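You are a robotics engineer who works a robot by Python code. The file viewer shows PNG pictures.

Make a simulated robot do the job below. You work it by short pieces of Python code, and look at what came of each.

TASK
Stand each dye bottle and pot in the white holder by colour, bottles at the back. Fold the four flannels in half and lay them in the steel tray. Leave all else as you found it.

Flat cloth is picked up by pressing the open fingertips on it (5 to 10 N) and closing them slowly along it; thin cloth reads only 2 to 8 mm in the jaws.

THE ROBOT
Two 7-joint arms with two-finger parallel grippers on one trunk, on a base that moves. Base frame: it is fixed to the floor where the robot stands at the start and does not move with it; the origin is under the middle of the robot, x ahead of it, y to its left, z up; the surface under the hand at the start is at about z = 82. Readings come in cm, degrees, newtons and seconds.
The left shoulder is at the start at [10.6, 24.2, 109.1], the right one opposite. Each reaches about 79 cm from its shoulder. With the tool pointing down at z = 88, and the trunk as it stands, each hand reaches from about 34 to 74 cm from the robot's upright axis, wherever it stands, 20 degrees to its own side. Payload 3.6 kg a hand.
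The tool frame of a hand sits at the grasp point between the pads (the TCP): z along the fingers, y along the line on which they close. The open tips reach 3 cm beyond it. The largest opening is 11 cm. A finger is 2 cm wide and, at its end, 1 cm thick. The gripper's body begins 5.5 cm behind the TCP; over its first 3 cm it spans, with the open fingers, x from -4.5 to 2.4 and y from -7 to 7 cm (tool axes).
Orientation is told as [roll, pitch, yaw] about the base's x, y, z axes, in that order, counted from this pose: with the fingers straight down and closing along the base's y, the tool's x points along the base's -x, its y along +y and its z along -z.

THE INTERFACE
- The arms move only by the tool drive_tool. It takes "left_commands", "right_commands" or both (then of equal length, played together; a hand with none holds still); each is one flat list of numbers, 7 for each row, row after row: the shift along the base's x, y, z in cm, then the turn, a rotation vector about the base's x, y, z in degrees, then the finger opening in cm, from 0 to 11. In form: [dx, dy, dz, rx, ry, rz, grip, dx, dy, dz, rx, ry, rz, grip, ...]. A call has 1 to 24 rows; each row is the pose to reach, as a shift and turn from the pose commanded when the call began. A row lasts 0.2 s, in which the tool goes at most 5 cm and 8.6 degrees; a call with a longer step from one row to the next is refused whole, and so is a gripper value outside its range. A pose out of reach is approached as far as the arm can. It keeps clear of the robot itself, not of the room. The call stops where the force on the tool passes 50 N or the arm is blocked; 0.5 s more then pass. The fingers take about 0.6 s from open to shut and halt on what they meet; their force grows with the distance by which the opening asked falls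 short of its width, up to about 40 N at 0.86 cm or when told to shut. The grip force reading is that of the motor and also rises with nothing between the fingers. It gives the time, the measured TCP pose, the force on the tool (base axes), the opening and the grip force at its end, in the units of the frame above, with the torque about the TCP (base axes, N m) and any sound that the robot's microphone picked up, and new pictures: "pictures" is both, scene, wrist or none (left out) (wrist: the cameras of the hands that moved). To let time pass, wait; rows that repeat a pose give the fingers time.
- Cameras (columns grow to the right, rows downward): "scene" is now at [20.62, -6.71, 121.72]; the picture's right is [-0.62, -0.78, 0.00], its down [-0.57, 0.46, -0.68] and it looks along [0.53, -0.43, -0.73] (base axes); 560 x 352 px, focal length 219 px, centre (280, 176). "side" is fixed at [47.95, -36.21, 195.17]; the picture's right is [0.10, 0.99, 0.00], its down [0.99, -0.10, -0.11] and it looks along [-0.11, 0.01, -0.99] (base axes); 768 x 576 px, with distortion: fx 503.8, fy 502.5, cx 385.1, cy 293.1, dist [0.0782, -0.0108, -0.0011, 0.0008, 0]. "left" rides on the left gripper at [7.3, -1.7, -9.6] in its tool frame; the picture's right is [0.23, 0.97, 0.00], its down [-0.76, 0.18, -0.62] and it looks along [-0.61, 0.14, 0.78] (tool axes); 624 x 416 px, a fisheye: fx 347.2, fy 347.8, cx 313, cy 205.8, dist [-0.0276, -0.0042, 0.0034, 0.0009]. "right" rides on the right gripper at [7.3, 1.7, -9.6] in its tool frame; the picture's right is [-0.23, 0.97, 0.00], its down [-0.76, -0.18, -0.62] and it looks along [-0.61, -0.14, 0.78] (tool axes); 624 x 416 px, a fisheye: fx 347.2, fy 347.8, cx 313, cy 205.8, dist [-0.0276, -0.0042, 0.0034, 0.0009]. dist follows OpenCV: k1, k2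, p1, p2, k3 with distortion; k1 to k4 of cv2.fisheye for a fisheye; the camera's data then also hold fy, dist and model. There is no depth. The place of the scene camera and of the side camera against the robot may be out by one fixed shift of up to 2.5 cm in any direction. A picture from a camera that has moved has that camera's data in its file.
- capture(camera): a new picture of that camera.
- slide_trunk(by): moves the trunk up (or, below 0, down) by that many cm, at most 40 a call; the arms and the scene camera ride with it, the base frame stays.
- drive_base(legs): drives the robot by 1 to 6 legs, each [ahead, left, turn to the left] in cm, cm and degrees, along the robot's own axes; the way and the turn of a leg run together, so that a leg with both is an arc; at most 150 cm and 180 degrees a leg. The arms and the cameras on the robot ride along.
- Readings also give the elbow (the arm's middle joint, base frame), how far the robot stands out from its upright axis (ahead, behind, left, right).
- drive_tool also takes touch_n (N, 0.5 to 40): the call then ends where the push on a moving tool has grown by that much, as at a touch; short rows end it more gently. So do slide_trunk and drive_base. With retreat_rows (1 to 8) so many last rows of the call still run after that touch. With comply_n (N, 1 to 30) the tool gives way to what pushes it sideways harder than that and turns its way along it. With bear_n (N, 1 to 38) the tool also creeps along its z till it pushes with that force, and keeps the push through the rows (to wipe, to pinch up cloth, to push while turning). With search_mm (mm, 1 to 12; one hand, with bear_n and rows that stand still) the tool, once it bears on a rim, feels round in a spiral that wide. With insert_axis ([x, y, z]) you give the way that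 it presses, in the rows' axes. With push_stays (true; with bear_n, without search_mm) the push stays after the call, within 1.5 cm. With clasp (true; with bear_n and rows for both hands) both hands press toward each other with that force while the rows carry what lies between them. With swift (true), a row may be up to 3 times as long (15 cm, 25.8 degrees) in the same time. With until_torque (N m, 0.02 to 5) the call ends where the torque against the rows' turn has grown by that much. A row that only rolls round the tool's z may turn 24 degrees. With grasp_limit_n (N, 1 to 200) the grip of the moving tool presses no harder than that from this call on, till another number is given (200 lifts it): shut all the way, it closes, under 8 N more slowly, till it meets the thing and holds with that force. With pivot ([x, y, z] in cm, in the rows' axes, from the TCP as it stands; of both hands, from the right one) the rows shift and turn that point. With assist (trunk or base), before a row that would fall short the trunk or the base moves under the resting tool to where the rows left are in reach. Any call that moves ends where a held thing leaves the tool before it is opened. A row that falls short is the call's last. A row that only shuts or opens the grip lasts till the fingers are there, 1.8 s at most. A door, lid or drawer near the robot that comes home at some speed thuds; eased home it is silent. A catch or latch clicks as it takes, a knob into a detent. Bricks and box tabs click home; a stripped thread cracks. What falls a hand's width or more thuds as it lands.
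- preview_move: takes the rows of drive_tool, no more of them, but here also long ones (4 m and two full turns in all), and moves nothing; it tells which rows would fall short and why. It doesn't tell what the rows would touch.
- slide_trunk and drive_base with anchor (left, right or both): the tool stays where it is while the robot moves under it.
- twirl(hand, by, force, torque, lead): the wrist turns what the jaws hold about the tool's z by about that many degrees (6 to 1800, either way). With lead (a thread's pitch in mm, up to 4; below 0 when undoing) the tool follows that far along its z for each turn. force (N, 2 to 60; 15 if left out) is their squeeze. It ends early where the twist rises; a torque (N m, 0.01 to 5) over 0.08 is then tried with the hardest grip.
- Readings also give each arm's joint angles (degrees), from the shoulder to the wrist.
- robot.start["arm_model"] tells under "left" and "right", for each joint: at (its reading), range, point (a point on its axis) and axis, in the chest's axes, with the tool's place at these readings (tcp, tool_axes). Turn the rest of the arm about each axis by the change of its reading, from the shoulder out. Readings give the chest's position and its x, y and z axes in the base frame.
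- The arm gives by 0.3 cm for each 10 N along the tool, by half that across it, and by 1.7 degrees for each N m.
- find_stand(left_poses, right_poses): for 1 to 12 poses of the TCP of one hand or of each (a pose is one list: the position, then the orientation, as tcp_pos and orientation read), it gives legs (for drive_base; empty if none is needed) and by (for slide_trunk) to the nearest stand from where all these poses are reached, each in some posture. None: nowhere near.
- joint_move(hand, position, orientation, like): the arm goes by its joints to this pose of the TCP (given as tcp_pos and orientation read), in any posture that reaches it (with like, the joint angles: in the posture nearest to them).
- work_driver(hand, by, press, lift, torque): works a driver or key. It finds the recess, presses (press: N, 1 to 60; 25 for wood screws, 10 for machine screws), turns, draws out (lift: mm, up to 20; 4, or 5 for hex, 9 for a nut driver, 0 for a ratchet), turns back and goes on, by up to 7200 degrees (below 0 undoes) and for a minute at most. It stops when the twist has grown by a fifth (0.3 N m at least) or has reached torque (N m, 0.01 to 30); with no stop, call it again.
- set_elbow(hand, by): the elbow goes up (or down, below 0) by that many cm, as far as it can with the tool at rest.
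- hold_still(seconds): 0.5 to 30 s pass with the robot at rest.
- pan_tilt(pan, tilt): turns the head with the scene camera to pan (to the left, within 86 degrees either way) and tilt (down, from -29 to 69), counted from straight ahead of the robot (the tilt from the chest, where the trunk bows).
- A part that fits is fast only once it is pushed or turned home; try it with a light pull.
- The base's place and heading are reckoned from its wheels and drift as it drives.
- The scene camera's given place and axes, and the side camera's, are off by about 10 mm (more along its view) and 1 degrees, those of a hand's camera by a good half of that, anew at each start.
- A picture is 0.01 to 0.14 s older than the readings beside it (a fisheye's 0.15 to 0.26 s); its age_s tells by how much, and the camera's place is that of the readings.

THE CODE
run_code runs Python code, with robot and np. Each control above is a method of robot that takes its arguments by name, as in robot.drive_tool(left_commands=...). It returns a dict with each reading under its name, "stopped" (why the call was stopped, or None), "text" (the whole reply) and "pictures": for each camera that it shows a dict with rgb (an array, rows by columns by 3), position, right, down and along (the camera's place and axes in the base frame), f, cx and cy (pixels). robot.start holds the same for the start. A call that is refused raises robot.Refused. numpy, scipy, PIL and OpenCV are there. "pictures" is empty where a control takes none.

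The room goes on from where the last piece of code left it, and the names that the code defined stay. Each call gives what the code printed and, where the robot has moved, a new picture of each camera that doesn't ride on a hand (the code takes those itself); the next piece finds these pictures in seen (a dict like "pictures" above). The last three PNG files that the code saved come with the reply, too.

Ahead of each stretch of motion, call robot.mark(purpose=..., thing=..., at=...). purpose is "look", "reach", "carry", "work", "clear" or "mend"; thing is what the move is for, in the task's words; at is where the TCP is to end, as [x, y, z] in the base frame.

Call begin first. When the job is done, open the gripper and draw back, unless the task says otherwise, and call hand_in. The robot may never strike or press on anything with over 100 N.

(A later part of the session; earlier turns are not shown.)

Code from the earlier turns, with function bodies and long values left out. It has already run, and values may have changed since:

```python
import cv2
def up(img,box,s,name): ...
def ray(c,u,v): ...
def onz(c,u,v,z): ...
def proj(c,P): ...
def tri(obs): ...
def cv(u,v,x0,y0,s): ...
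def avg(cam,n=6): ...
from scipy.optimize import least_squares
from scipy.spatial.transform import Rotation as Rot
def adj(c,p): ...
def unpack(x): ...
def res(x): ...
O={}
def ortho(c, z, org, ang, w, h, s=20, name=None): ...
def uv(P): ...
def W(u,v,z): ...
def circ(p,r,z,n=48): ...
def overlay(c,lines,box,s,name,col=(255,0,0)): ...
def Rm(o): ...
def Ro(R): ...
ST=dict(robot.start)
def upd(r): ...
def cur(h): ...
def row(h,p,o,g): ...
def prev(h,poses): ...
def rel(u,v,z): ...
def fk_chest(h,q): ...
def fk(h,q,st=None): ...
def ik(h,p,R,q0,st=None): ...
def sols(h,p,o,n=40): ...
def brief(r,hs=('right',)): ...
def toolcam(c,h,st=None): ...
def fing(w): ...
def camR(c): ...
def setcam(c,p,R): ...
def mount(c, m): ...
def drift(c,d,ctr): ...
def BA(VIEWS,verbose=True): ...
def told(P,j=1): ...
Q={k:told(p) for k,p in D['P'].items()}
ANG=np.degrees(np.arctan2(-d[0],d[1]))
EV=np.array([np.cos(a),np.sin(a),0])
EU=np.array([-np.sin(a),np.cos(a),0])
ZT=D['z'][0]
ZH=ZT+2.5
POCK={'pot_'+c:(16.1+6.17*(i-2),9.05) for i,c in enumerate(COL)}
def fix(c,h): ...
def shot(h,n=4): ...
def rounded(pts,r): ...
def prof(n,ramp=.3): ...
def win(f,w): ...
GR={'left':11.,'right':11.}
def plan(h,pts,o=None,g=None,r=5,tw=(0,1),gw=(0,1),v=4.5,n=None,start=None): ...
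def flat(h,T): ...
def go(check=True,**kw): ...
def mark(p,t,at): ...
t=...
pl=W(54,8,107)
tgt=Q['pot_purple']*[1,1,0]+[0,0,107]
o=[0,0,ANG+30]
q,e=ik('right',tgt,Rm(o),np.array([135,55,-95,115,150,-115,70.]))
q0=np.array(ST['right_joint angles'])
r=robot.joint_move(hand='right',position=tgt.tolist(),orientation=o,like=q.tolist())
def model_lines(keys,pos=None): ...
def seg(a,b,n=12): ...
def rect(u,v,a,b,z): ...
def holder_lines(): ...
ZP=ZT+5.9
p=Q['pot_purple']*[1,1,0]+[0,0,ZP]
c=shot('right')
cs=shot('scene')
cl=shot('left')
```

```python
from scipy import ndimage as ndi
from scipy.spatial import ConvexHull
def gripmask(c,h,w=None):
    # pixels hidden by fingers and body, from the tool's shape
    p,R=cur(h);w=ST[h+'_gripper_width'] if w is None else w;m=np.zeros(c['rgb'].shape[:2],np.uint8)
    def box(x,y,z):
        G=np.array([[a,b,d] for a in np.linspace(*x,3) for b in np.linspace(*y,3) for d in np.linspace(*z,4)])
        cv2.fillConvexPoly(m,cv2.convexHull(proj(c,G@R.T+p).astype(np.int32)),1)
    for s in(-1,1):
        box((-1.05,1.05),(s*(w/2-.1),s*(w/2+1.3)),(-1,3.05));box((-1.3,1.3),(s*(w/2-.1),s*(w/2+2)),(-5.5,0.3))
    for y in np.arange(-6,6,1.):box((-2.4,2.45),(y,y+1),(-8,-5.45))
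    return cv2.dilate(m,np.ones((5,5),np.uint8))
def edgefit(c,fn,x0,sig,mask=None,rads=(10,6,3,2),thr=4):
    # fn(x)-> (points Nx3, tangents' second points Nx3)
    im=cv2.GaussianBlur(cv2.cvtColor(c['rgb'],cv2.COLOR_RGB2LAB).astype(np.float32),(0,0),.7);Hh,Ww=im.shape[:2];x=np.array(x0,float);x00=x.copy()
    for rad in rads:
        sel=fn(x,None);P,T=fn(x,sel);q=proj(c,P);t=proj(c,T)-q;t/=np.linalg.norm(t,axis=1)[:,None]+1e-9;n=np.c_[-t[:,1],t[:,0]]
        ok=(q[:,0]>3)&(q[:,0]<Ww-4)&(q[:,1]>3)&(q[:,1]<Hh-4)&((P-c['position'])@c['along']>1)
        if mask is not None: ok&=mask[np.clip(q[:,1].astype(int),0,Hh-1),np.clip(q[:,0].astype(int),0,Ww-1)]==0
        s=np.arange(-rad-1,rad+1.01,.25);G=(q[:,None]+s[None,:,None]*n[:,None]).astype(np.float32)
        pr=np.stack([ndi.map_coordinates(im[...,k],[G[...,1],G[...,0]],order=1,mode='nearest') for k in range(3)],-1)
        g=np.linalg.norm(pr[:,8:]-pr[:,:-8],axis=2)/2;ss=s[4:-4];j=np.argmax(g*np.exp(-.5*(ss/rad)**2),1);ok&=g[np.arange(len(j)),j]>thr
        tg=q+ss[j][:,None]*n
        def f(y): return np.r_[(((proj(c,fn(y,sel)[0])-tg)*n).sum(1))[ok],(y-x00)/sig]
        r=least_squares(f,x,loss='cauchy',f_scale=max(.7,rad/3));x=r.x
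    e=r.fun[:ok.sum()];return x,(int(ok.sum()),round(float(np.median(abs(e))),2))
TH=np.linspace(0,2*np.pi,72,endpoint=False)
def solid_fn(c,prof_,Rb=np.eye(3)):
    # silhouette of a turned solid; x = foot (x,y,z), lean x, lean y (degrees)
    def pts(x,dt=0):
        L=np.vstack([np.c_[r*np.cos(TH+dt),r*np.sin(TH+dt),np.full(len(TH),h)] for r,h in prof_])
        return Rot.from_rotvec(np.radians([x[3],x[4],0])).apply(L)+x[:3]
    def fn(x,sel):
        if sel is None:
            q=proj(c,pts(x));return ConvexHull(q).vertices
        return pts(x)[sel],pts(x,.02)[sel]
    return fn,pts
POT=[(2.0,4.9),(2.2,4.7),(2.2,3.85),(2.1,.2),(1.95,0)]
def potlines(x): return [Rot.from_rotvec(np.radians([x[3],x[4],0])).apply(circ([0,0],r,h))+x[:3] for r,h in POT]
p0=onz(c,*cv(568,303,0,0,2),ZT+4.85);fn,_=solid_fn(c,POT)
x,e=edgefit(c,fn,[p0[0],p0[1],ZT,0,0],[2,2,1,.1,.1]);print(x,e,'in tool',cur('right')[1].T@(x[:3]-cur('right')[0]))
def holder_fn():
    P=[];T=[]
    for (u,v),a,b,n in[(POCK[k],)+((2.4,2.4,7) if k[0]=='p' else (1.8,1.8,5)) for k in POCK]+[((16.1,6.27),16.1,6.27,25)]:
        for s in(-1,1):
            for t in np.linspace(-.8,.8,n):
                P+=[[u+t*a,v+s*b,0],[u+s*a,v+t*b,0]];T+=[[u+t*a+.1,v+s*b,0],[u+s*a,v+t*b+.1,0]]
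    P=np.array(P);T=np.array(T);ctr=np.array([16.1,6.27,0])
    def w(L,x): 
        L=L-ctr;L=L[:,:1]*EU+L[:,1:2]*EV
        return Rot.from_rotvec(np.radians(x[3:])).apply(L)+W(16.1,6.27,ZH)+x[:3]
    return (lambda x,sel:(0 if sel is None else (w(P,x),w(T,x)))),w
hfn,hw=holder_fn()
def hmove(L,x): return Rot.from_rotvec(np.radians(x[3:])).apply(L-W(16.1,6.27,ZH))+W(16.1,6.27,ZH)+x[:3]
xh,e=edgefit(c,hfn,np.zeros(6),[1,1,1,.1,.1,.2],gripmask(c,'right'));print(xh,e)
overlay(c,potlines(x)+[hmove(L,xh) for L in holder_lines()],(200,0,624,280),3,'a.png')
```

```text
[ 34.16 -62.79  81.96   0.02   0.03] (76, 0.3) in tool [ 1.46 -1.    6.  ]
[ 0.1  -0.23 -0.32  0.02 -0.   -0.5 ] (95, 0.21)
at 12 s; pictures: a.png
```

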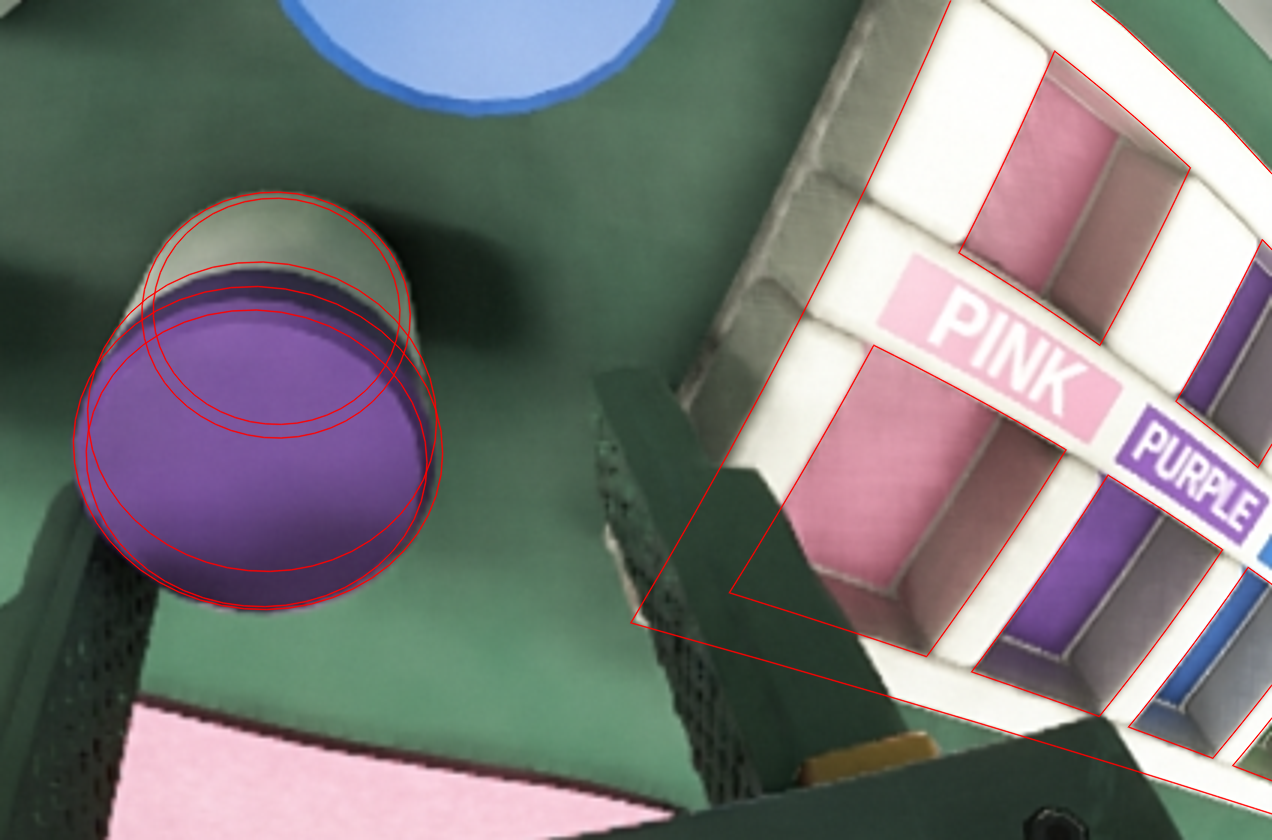

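```python
POT=[(1.93,4.95),(2.16,4.75),(2.16,3.95),(2.1,.2),(1.95,0)]
x,e=edgefit(c,solid_fn(c,POT)[0],x,[2,2,1,.1,.1]);print(x,e)
p=np.r_[x[:2],87.95]
mark('mend','purple dye pot',p)
go(right=plan('right',[p],None,6.4,n=3))
def grip(h,lim=12):
    p,R=cur(h);r=robot.drive_tool(**{h+'_commands':[0,0,0,0,0,0,0]},grasp_limit_n=lim);GR[h]=0.;brief(r,(h,));return r
mark('reach','purple dye pot',p)
r=grip('right')
assert 3.8<r['right_gripper_width']<4.7
p=cur('right')[0];t=W(*POCK['pot_purple'],91.7)
mark('carry','purple dye pot',t-[0,0,3.3])
go(right=plan('right',[[p[0],p[1],95],[t[0],t[1],95],t],[0,0,ANG+50],r=4,tw=(.2,.85),v=3.2))
def look_place(key,name='a.png',depth=6.0,show=True):
    c=shot('right');p,R=cur('right');m=gripmask(c,'right');PR=POT if key[0]=='p' else BOT
    x0=np.r_[p+R@np.array([0,0,depth]),0,0]
    x,e=edgefit(c,solid_fn(c,PR)[0],x0,[1,1,.3,1,1],m,rads=(8,5,3,2))
    m2=m.copy();cv2.fillConvexPoly(m2,cv2.convexHull(proj(c,solid_fn(c,PR)[1](x)).astype(np.int32)),1)
    for k,pp in PLACED.items():
        cv2.fillConvexPoly(m2,cv2.convexHull(proj(c,solid_fn(c,POT if k[0]=='p' else BOT)[1](np.r_[pp,0,0])).astype(np.int32)),1)
    m2=cv2.dilate(m2,np.ones((7,7),np.uint8))
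    xh,eh=edgefit(c,hfn,np.zeros(6),[1,1,1,.15,.15,.3],m2,rads=(8,5,3,2))
    pk=hmove(W(*POCK[key],ZH),xh);d=pk-x[:3]
    print('held',x,e,'in tool',R.T@(x[:3]-p),'| holder',xh,eh,'| pocket - foot',d)
    L=[Rot.from_rotvec(np.radians([x[3],x[4],0])).apply(circ([0,0],r,h))+x[:3] for r,h in PR]
    if show:overlay(c,L+[hmove(l,xh) for l in holder_lines()],(60,0,564,290),2,name)
    return d,x,xh
PLACED={}
d,x,xh=look_place('pot_purple')
```

```text
[ 34.15 -62.8   82.     0.05   0.06] (76, 0.25)
3 rows
t=12.6 stopped=None
 right p=[34.17, -62.75, 88.0] o=[0.1, -0.1, 19.6] F=[0.6, 0.2, 0.0] M=[-0.05, 0.05, 0.0] w=6.39 g=0.1 q=[ 109.   65. -100.  120.  120. -102.   56.]
t=17.4 stopped=None
 right p=[34.12, -62.73, 88.03] o=[0.0, 0.2, 19.7] F=[-0.3, 0.3, 0.3] M=[-0.03, -0.03, 0.0] w=0.0 g=14.9 q=[ 109.   65. -100.  120.  121. -102.   56.]
Traceback (most recent call last):
  File "code18", line 11, in <module>
    assert 3.8<r['right_gripper_width']<4.7
           ^^^^^^^^^^^^^^^^^^^^^^^^^^^^^^^^
AssertionError
at 17 s; pictures: scene, side
```

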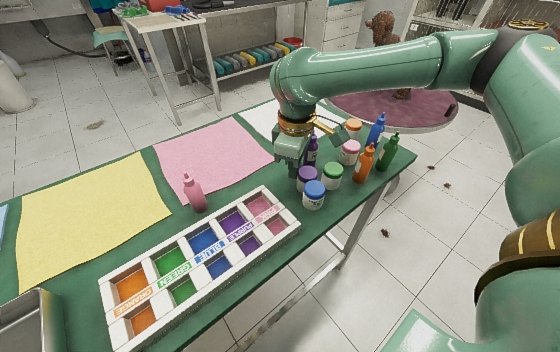

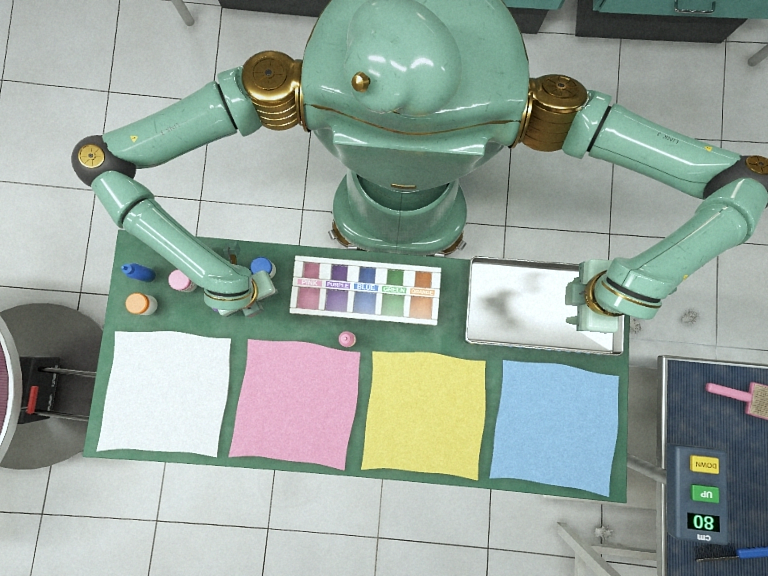

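```python
c=shot('right');overlay(c,potlines(x)+fing(0)[:0],(0,0,624,330),2,'a.png')
cs=shot('scene');overlay(cs,model_lines(list(O)),(240,110,400,230),8,'b.png')
print(r['text'])
```

```text
clock: 17.4
left_tcp_pos: [43.25, -2.27, 107.0]
left_orientation: [-0.1, 0.1, -100.5]
left_ft_force: [-0.2, 0.2, 0.1]
left_mean force: [-0.09, 0.16, 0.18]
left_moment: [-0.02, -0.04, -0.01]
left_gripper_width: 5.15
left_grasp_force: 0.0
left_joint angles: [131.7, 65.5, -90.5, 114.6, 163.4, -137.2, 14.3]
left_elbow: [28.39, 20.69, 116.4]
right_tcp_pos: [34.12, -62.73, 88.03]
right_orientation: [0.0, 0.2, 19.7]
right_ft_force: [-0.3, 0.3, 0.3]
right_mean force: [0.33, 0.02, 0.16]
right_moment: [-0.03, -0.03, 0.0]
right_gripper_width: 0.0
right_grasp_force: 14.9
right_joint angles: [108.6, 65.1, -99.7, 119.9, 120.7, -101.9, 56.2]
right_elbow: [11.58, -80.6, 110.01]
right joints allow a turn about the tool's z of: [120.0, -260.0]
trunk travel left (down, up): [-20.9, 55.4]
robot x, y, heading: [-5.16, -25.58, -10.4]
stands out: [51.0, 29.0, 58.0, 58.0]
chest position: [3.61, -26.98, 109.65]
chest axes: [[0.9541, -0.1778, -0.2408], [0.1832, 0.9831, 0.0], [0.2368, -0.0441, 0.9706]]
head pan, tilt: [-38.6, 46.9]
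at 17 s; pictures: a.png, b.png
```

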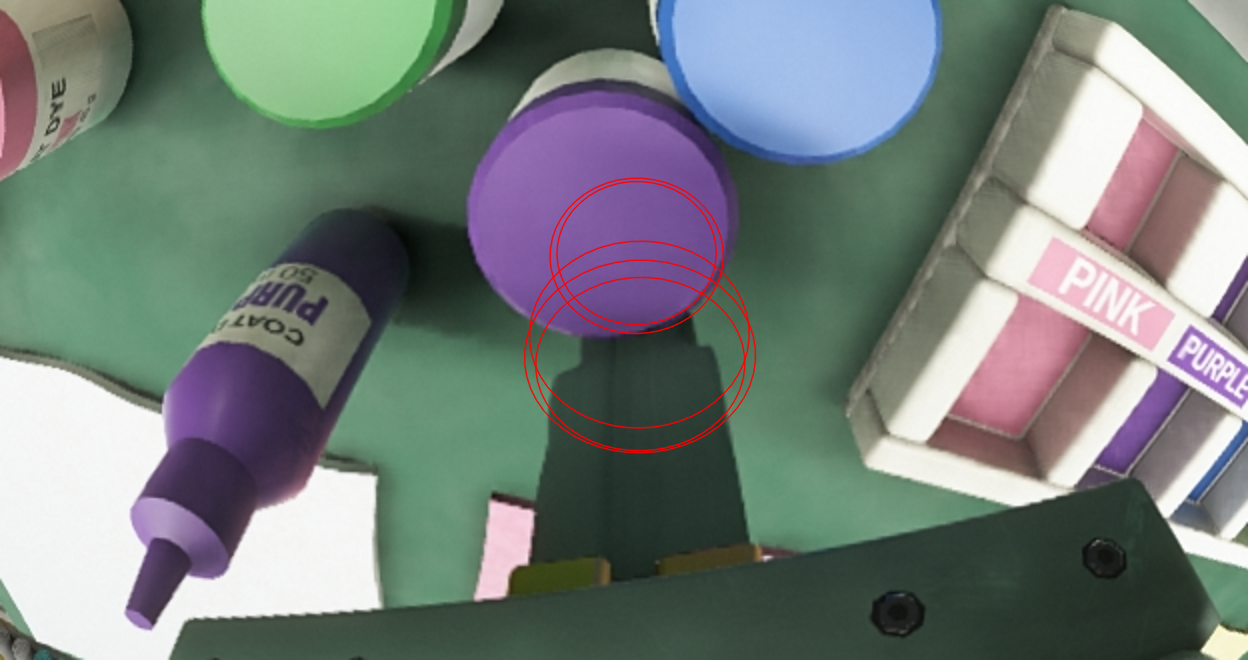

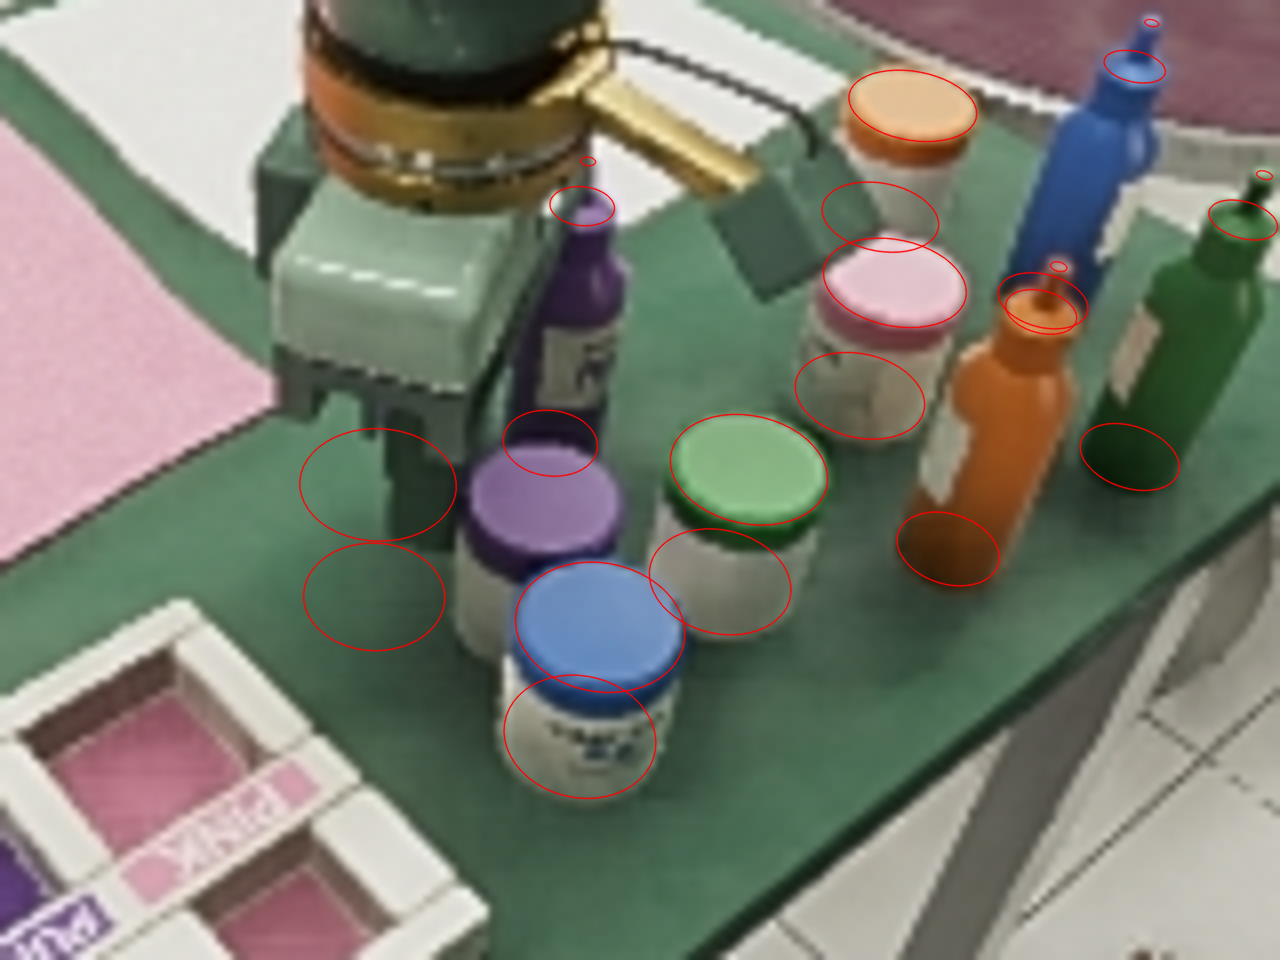

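```python
def find(c,key,p0=None,h='right',sig=(2,2,.3,.1,.1),rads=(10,6,3,2)):
    p0=Q[key] if p0 is None else p0;PR=POT if key[0]=='p' else BOT
    x,e=edgefit(c,solid_fn(c,PR)[0],[p0[0],p0[1],ZT-.1,0,0],sig,gripmask(c,h),rads);print(key,x,e,'shift',x[:2]-Q[key][:2]);return x
x=find(c,'pot_purple',onz(c,*cv(603,222,0,0,2),ZT+4.8));Q['pot_purple'][:2]=x[:2]
find(c,'pot_blue')
p,R=cur('right');t=Q['pot_blue']*[1,1,0]+[0,0,93]
mark('mend','blue dye pot',t-[0,0,5])
go(right=plan('right',[p-.5*R[:,0]+[0,0,7.5],t+[0,0,2.5],t],[0,0,-30],7.2,r=3,tw=(.25,.95),gw=(.25,.8),v=2.5))
c=shot('right');x=find(c,'pot_blue');x2=find(c,'pot_purple')
overlay(c,potlines(x)+potlines(x2),(0,0,624,330),2,'a.png');
```

```text
pot_purple [ 31.13 -63.76  82.15   1.56   4.19] (60, 0.25) shift [-4.04 -2.46]
pot_blue [ 27.69 -60.95  81.78  -0.02  -0.01] (42, 0.22) shift [0.02 0.2 ]
14 rows
t=20.7 stopped=None
 right p=[27.63, -61.19, 93.03] o=[-0.3, -0.4, -29.9] F=[0.1, -0.1, 0.1] M=[0.01, 0.0, 0.0] w=7.07 g=0.1 q=[ 125.   72. -106.  135.  130. -107.  115.]
pot_blue [ 27.44 -61.09  82.63   0.04   0.  ] (76, 0.23) shift [-0.23  0.06]
pot_purple [ 31.07 -63.75  82.5    0.01  -0.  ] (48, 0.13) shift [-0.06  0.01]
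at 21 s; pictures: scene, side, a.png
```

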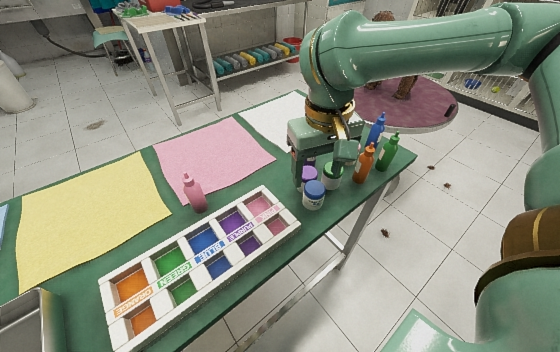

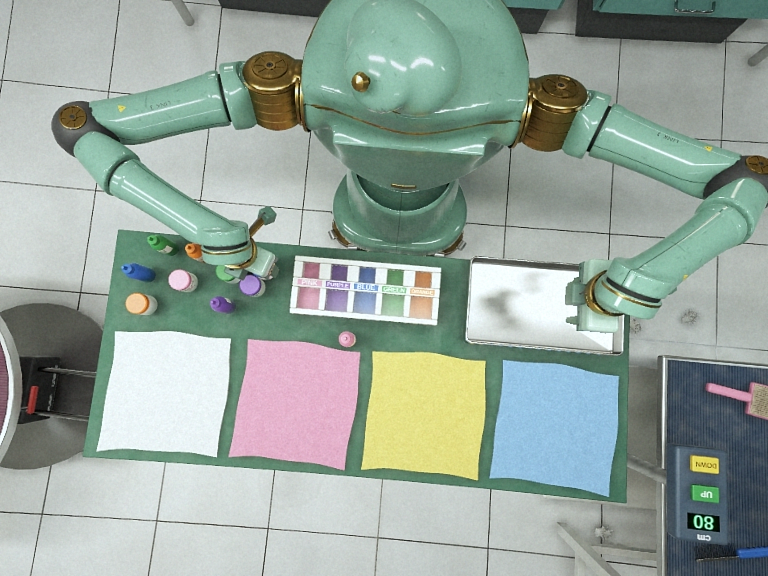

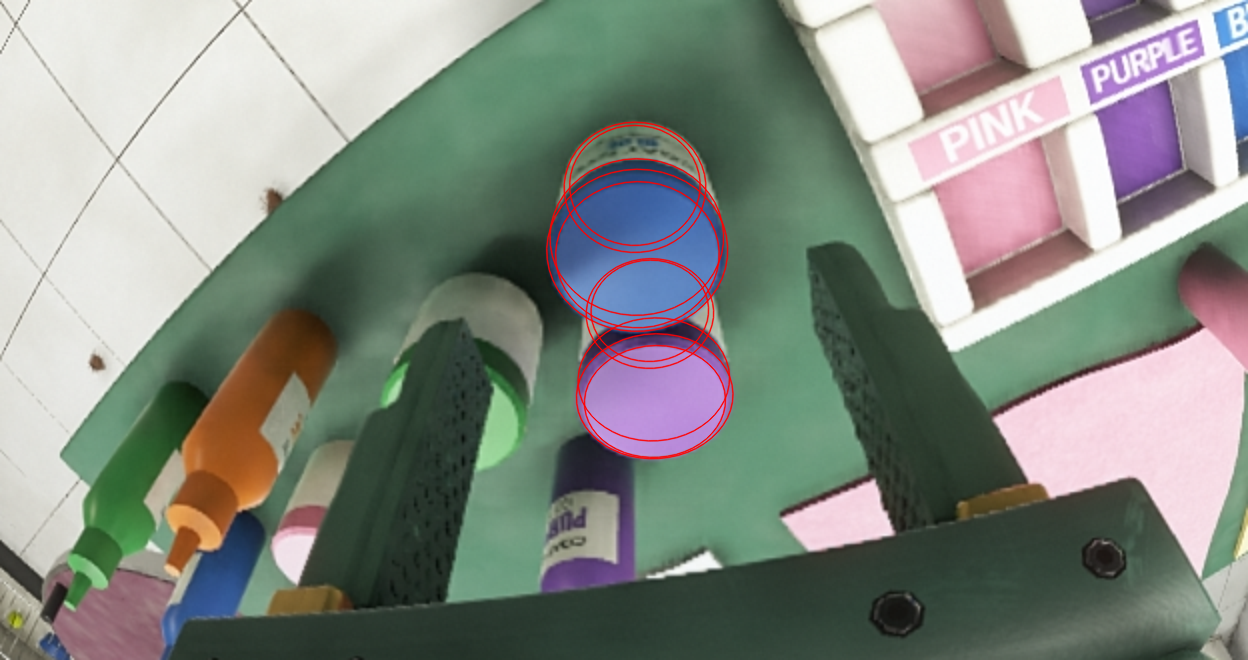

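```python
p=np.array([27.6,-61.12,88.1])
mark('reach','blue dye pot',p)
go(right=plan('right',[p],[0,0,-30],7.1,v=1.4))
c=shot('right');x=find(c,'pot_blue');x2=find(c,'pot_purple');print(cur('right')[1].T@(x[:3]-cur('right')[0]))
overlay(c,potlines(x)+potlines(x2),(0,0,624,330),2,'a.png');
```

```text
5 rows
t=21.9 stopped=None
 right p=[27.61, -61.11, 88.08] o=[0.2, 0.3, -30.5] F=[0.2, 0.0, 0.3] M=[0.0, 0.02, 0.0] w=7.07 g=0.0 q=[ 118.   72. -110.  135.  118.  -98.  112.]
pot_blue [ 27.38 -61.06  82.08   0.02   0.01] (76, 0.26) shift [-0.29  0.09]
pot_purple [ 31.08 -63.8   81.86   0.    -0.  ] (22, 0.18) shift [-0.05 -0.04]
[ 0.2 -0.1  6. ]
at 22 s; pictures: scene, side, a.png
```

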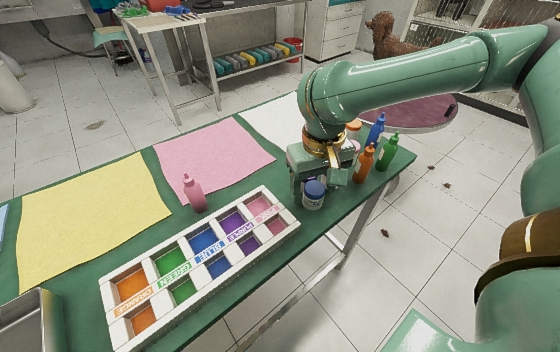

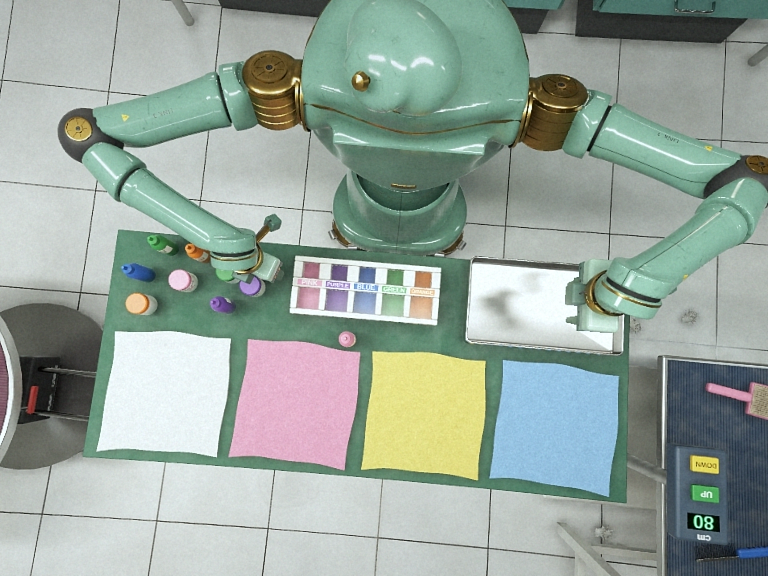

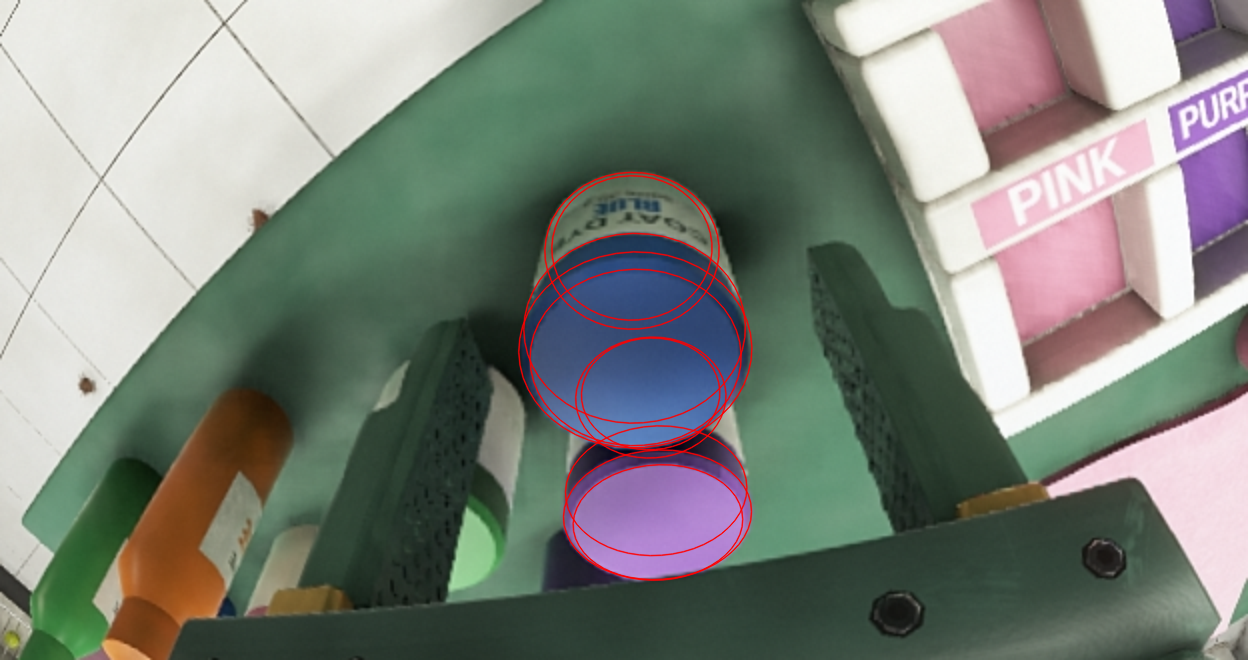

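```python
def grip(h,lim=12):
    r=robot.drive_tool(**{h+'_commands':[0,0,0,0,0,0,0]},grasp_limit_n=lim);GR[h]=0.;brief(r,(h,));return r
def look_place(key,name='a.png',depth=6.0,show=True):
    c=shot('right');p,R=cur('right');m=gripmask(c,'right');PR=POT if key[0]=='p' else BOT
    x0=np.r_[p+R@np.array([0,0,depth]),0,0]
    x,e=edgefit(c,solid_fn(c,PR)[0],x0,[1,1,.3,1,1],m,rads=(8,5,3,2))
    m2=m.copy();cv2.fillConvexPoly(m2,cv2.convexHull(proj(c,solid_fn(c,PR)[1](x)).astype(np.int32)),1)
    for k,pp in PLACED.items():
        cv2.fillConvexPoly(m2,cv2.convexHull(proj(c,solid_fn(c,POT if k[0]=='p' else BOT)[1](np.r_[pp,0,0])).astype(np.int32)),1)
    m2=cv2.dilate(m2,np.ones((7,7),np.uint8))
    xh,eh=edgefit(c,hfn,np.zeros(6),[1,1,1,.15,.15,.3],m2,rads=(8,5,3,2))
    pk=hmove(W(*POCK[key],ZH),xh);d=pk-x[:3]
    print('held',x,e,'in tool',R.T@(x[:3]-p),'| holder',xh,eh,'| pocket - foot',d)
    L=[Rot.from_rotvec(np.radians([x[3],x[4],0])).apply(circ([0,0],r,h))+x[:3] for r,h in PR]
    if show:overlay(c,L+[hmove(l,xh) for l in holder_lines()],(60,0,564,290),2,name)
    return d,x,xh
PLACED={}
r=grip('right')
assert 3.8<r['right_gripper_width']<4.7
p=cur('right')[0];t=W(*POCK['pot_blue'],91.9)
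mark('carry','blue dye pot',t-[0,0,3.4])
go(right=plan('right',[[p[0],p[1],96],[t[0],t[1],96],t],[0,0,ANG+20],r=4,tw=(.2,.85),v=3.2))
d,x,xh=look_place('pot_blue')
```

```text
t=24.3 stopped=None
 right p=[27.59, -61.1, 88.13] o=[0.2, 0.5, -30.4] F=[-1.0, 1.0, 1.7] M=[0.03, 0.01, 0.01] w=4.32 g=9.5 q=[ 118.   72. -110.  135.  119.  -99.  112.]
14 rows
t=27.6 stopped=None
 right p=[37.32, -39.8, 91.89] o=[0.1, -0.3, 9.5] F=[0.1, 0.2, -0.7] M=[-0.03, 0.01, 0.0] w=4.32 g=10.4 q=[114.  25. -98. 113. 127. -99.  97.]
held [ 37.24 -39.8   86.3    0.92  -0.08] (55, 0.24) in tool [0.11 0.   5.58] | holder [ 0.15 -0.09  0.08  0.6  -0.06 -0.46] (234, 0.24) | pocket - foot [ 0.23 -0.13 -1.59]
at 28 s; pictures: scene, side, a.png
```

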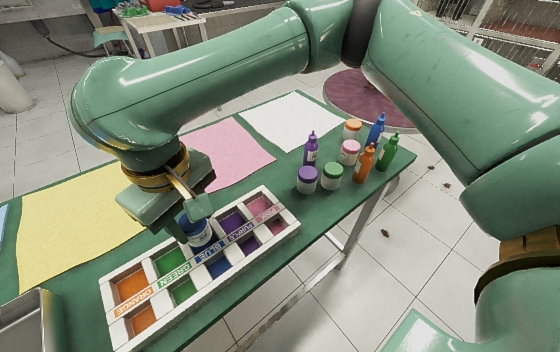

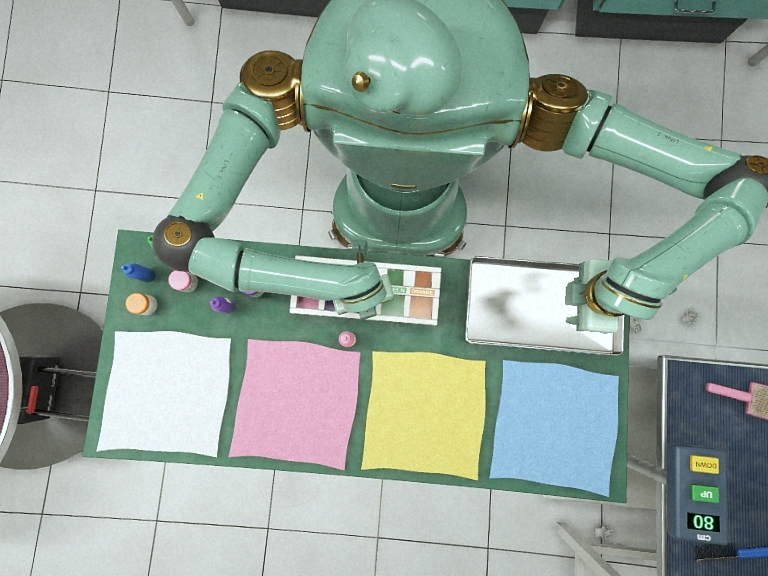

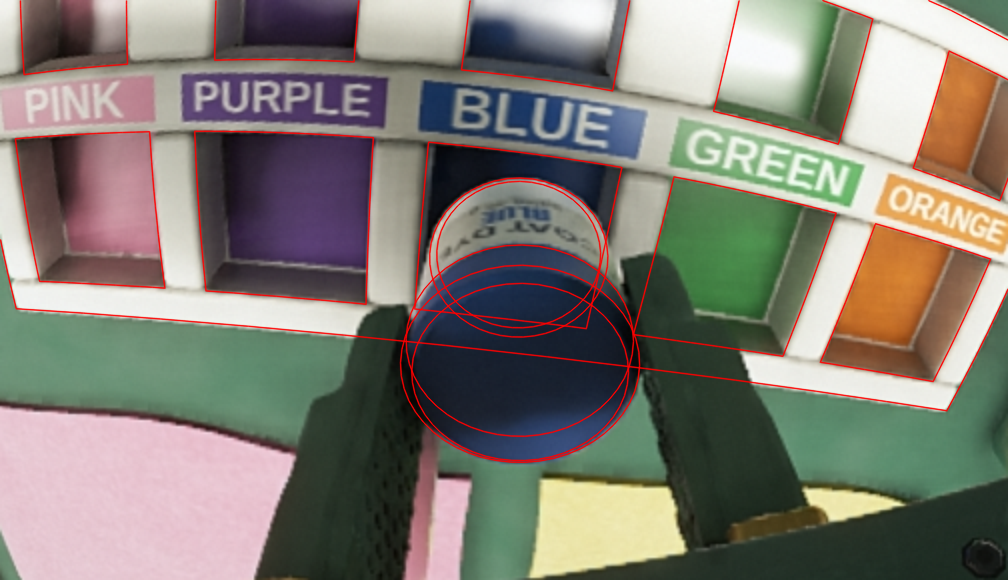

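```python
def prof(n,ramp=.33):
    t=(np.arange(n)+.5)/n;v=np.minimum(np.minimum(1,t/ramp+.15),np.maximum(.04,(1-t-.3/n)/ramp));return np.cumsum(v)/v.sum()
def lower(d,zend,yaw=None,tn=4):
    p,R=cur('right');R2=Rm([0,0,ST['right_orientation'][2]]) if yaw is None else Rm([0,0,yaw])
    zs=list(np.arange(p[2]-.35,zend+.75,-.5));zs+=list(np.arange(zs[-1]-.25,zend-.45,-.15))
    T=[(np.r_[p[:2]+np.array(d[:2])*min(1,(i+1)/2),z],R,0.) for i,z in enumerate(zs)]
    return go(right=T,touch_n=tn)
mark('carry','blue dye pot',t-[0,0,3.5])
r=lower([.15,-.11],88.3)
d,x,xh=look_place('pot_blue',depth=5.7)
```

```text
15 rows
t=30.4 stopped=stopped in row 12 (right hand): the force on the tool changed by as much as was asked; the commanded pose now lies on the row's line, as far along as the tool got
 right p=[37.49, -39.89, 88.83] o=[0.1, -0.3, 9.4] F=[0.0, 0.1, -0.7] M=[-0.01, 0.0, 0.0] w=4.32 g=9.3 q=[ 110.   25. -100.  113.  122.  -97.   97.]
held [ 37.37 -39.84  83.33   0.98  -0.02] (55, 0.37) in tool [0.14 0.06 5.5 ] | holder [ 0.11 -0.09  0.1   0.49 -0.12 -0.48] (225, 0.25) | pocket - foot [ 0.06 -0.09  1.42]
at 30 s; pictures: scene, side, a.png
```

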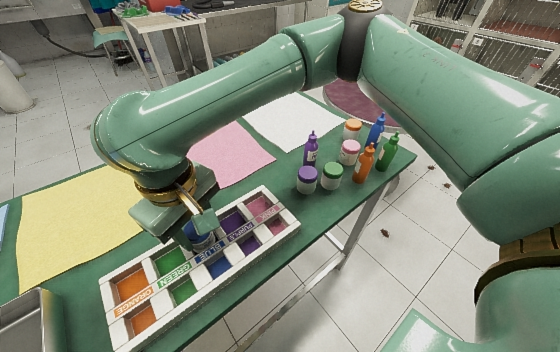

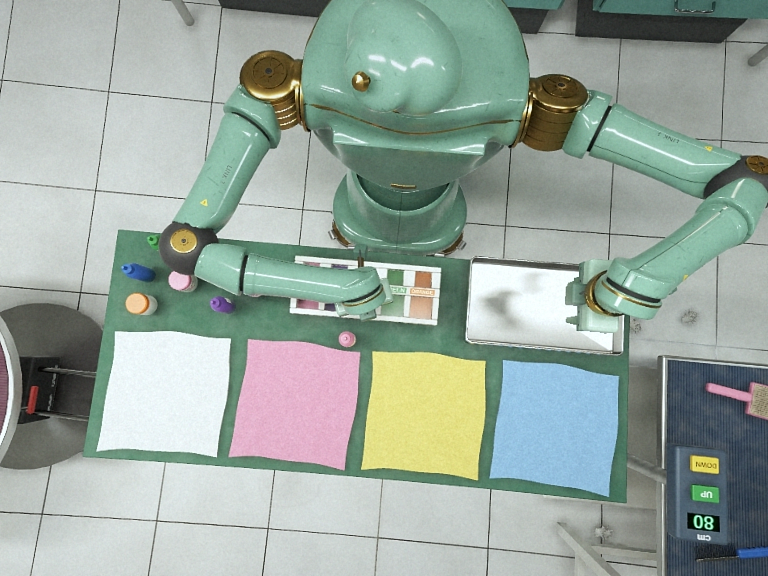

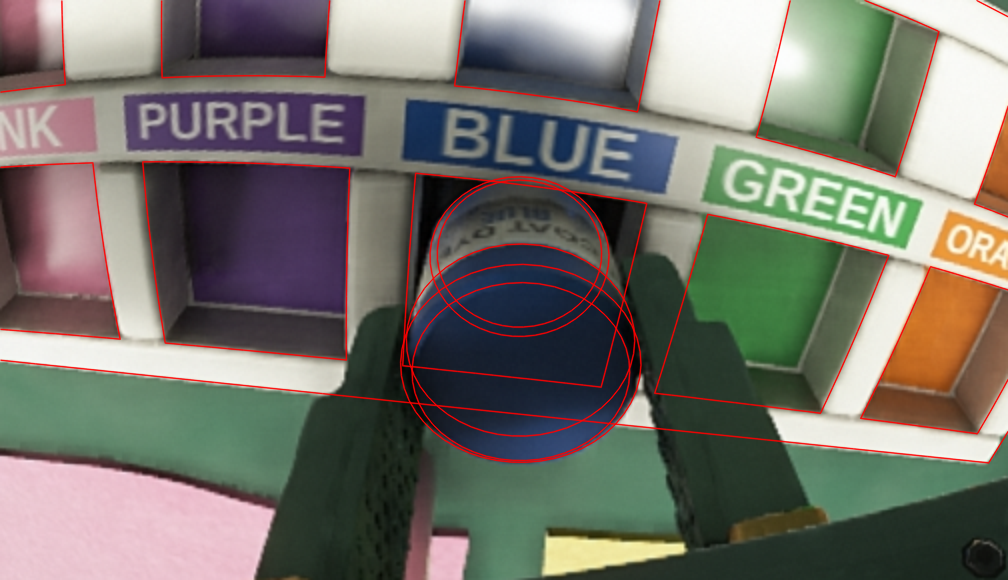

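```python
c=shot('right');u,v=POCK['pot_purple'];px=np.array(cv(192,302,60,0,2))
dd=np.arange(0,3,.05);q=proj(c,[hmove(W(u-2.4,v+2.4,ZH-a),xh) for a in dd]);e=np.linalg.norm(q-px,axis=1);dep=dd[e.argmin()];print('depth',dep,e.min())
assert 1.4<dep<2.15
PLACED['pot_blue']=W(*POCK['pot_blue'],ZT+.65)
def release_to(key,nxt,psi,zt=97.5,zh=93,w=5.6,w2=7.1):
    # open, rise, and arc over to the next item
    p,R=cur('right');t=Q[nxt]*[1,1,0]+[0,0,zh]
    mark('clear',NAME(key),p+[0,0,5])
    r=robot.drive_tool(right_commands=[0,0,0,0,0,0,w]);GR['right']=w;upd(r)
    p,R=cur('right');mark('reach',NAME(nxt),t)
    go(right=plan('right',[[p[0],p[1],zt],[t[0],t[1],zt],t],[0,0,ANG+psi],w2,r=4,tw=(.2,.85),gw=(.25,.8),v=3.8))
NAME=lambda k:k[4:]+(' dye pot' if k[0]=='p' else ' dye bottle')
release_to('pot_blue','pot_purple',0)
c=shot('right');x=find(c,'pot_purple')
overlay(c,potlines(x),(0,0,624,330),2,'a.png');
```

```text
depth 2.0 0.46878173353651326
14 rows
t=33.8 stopped=None
 right p=[31.11, -63.79, 92.98] o=[-0.1, 0.3, -10.2] F=[0.2, 0.4, 0.0] M=[-0.05, 0.02, 0.0] w=7.11 g=0.1 q=[ 122.   71. -105.  125.  130. -108.   88.]
pot_purple [ 31.07 -63.79  82.52   0.03   0.02] (76, 0.24) shift [-0.06 -0.03]
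at 34 s; pictures: scene, side, a.png
```

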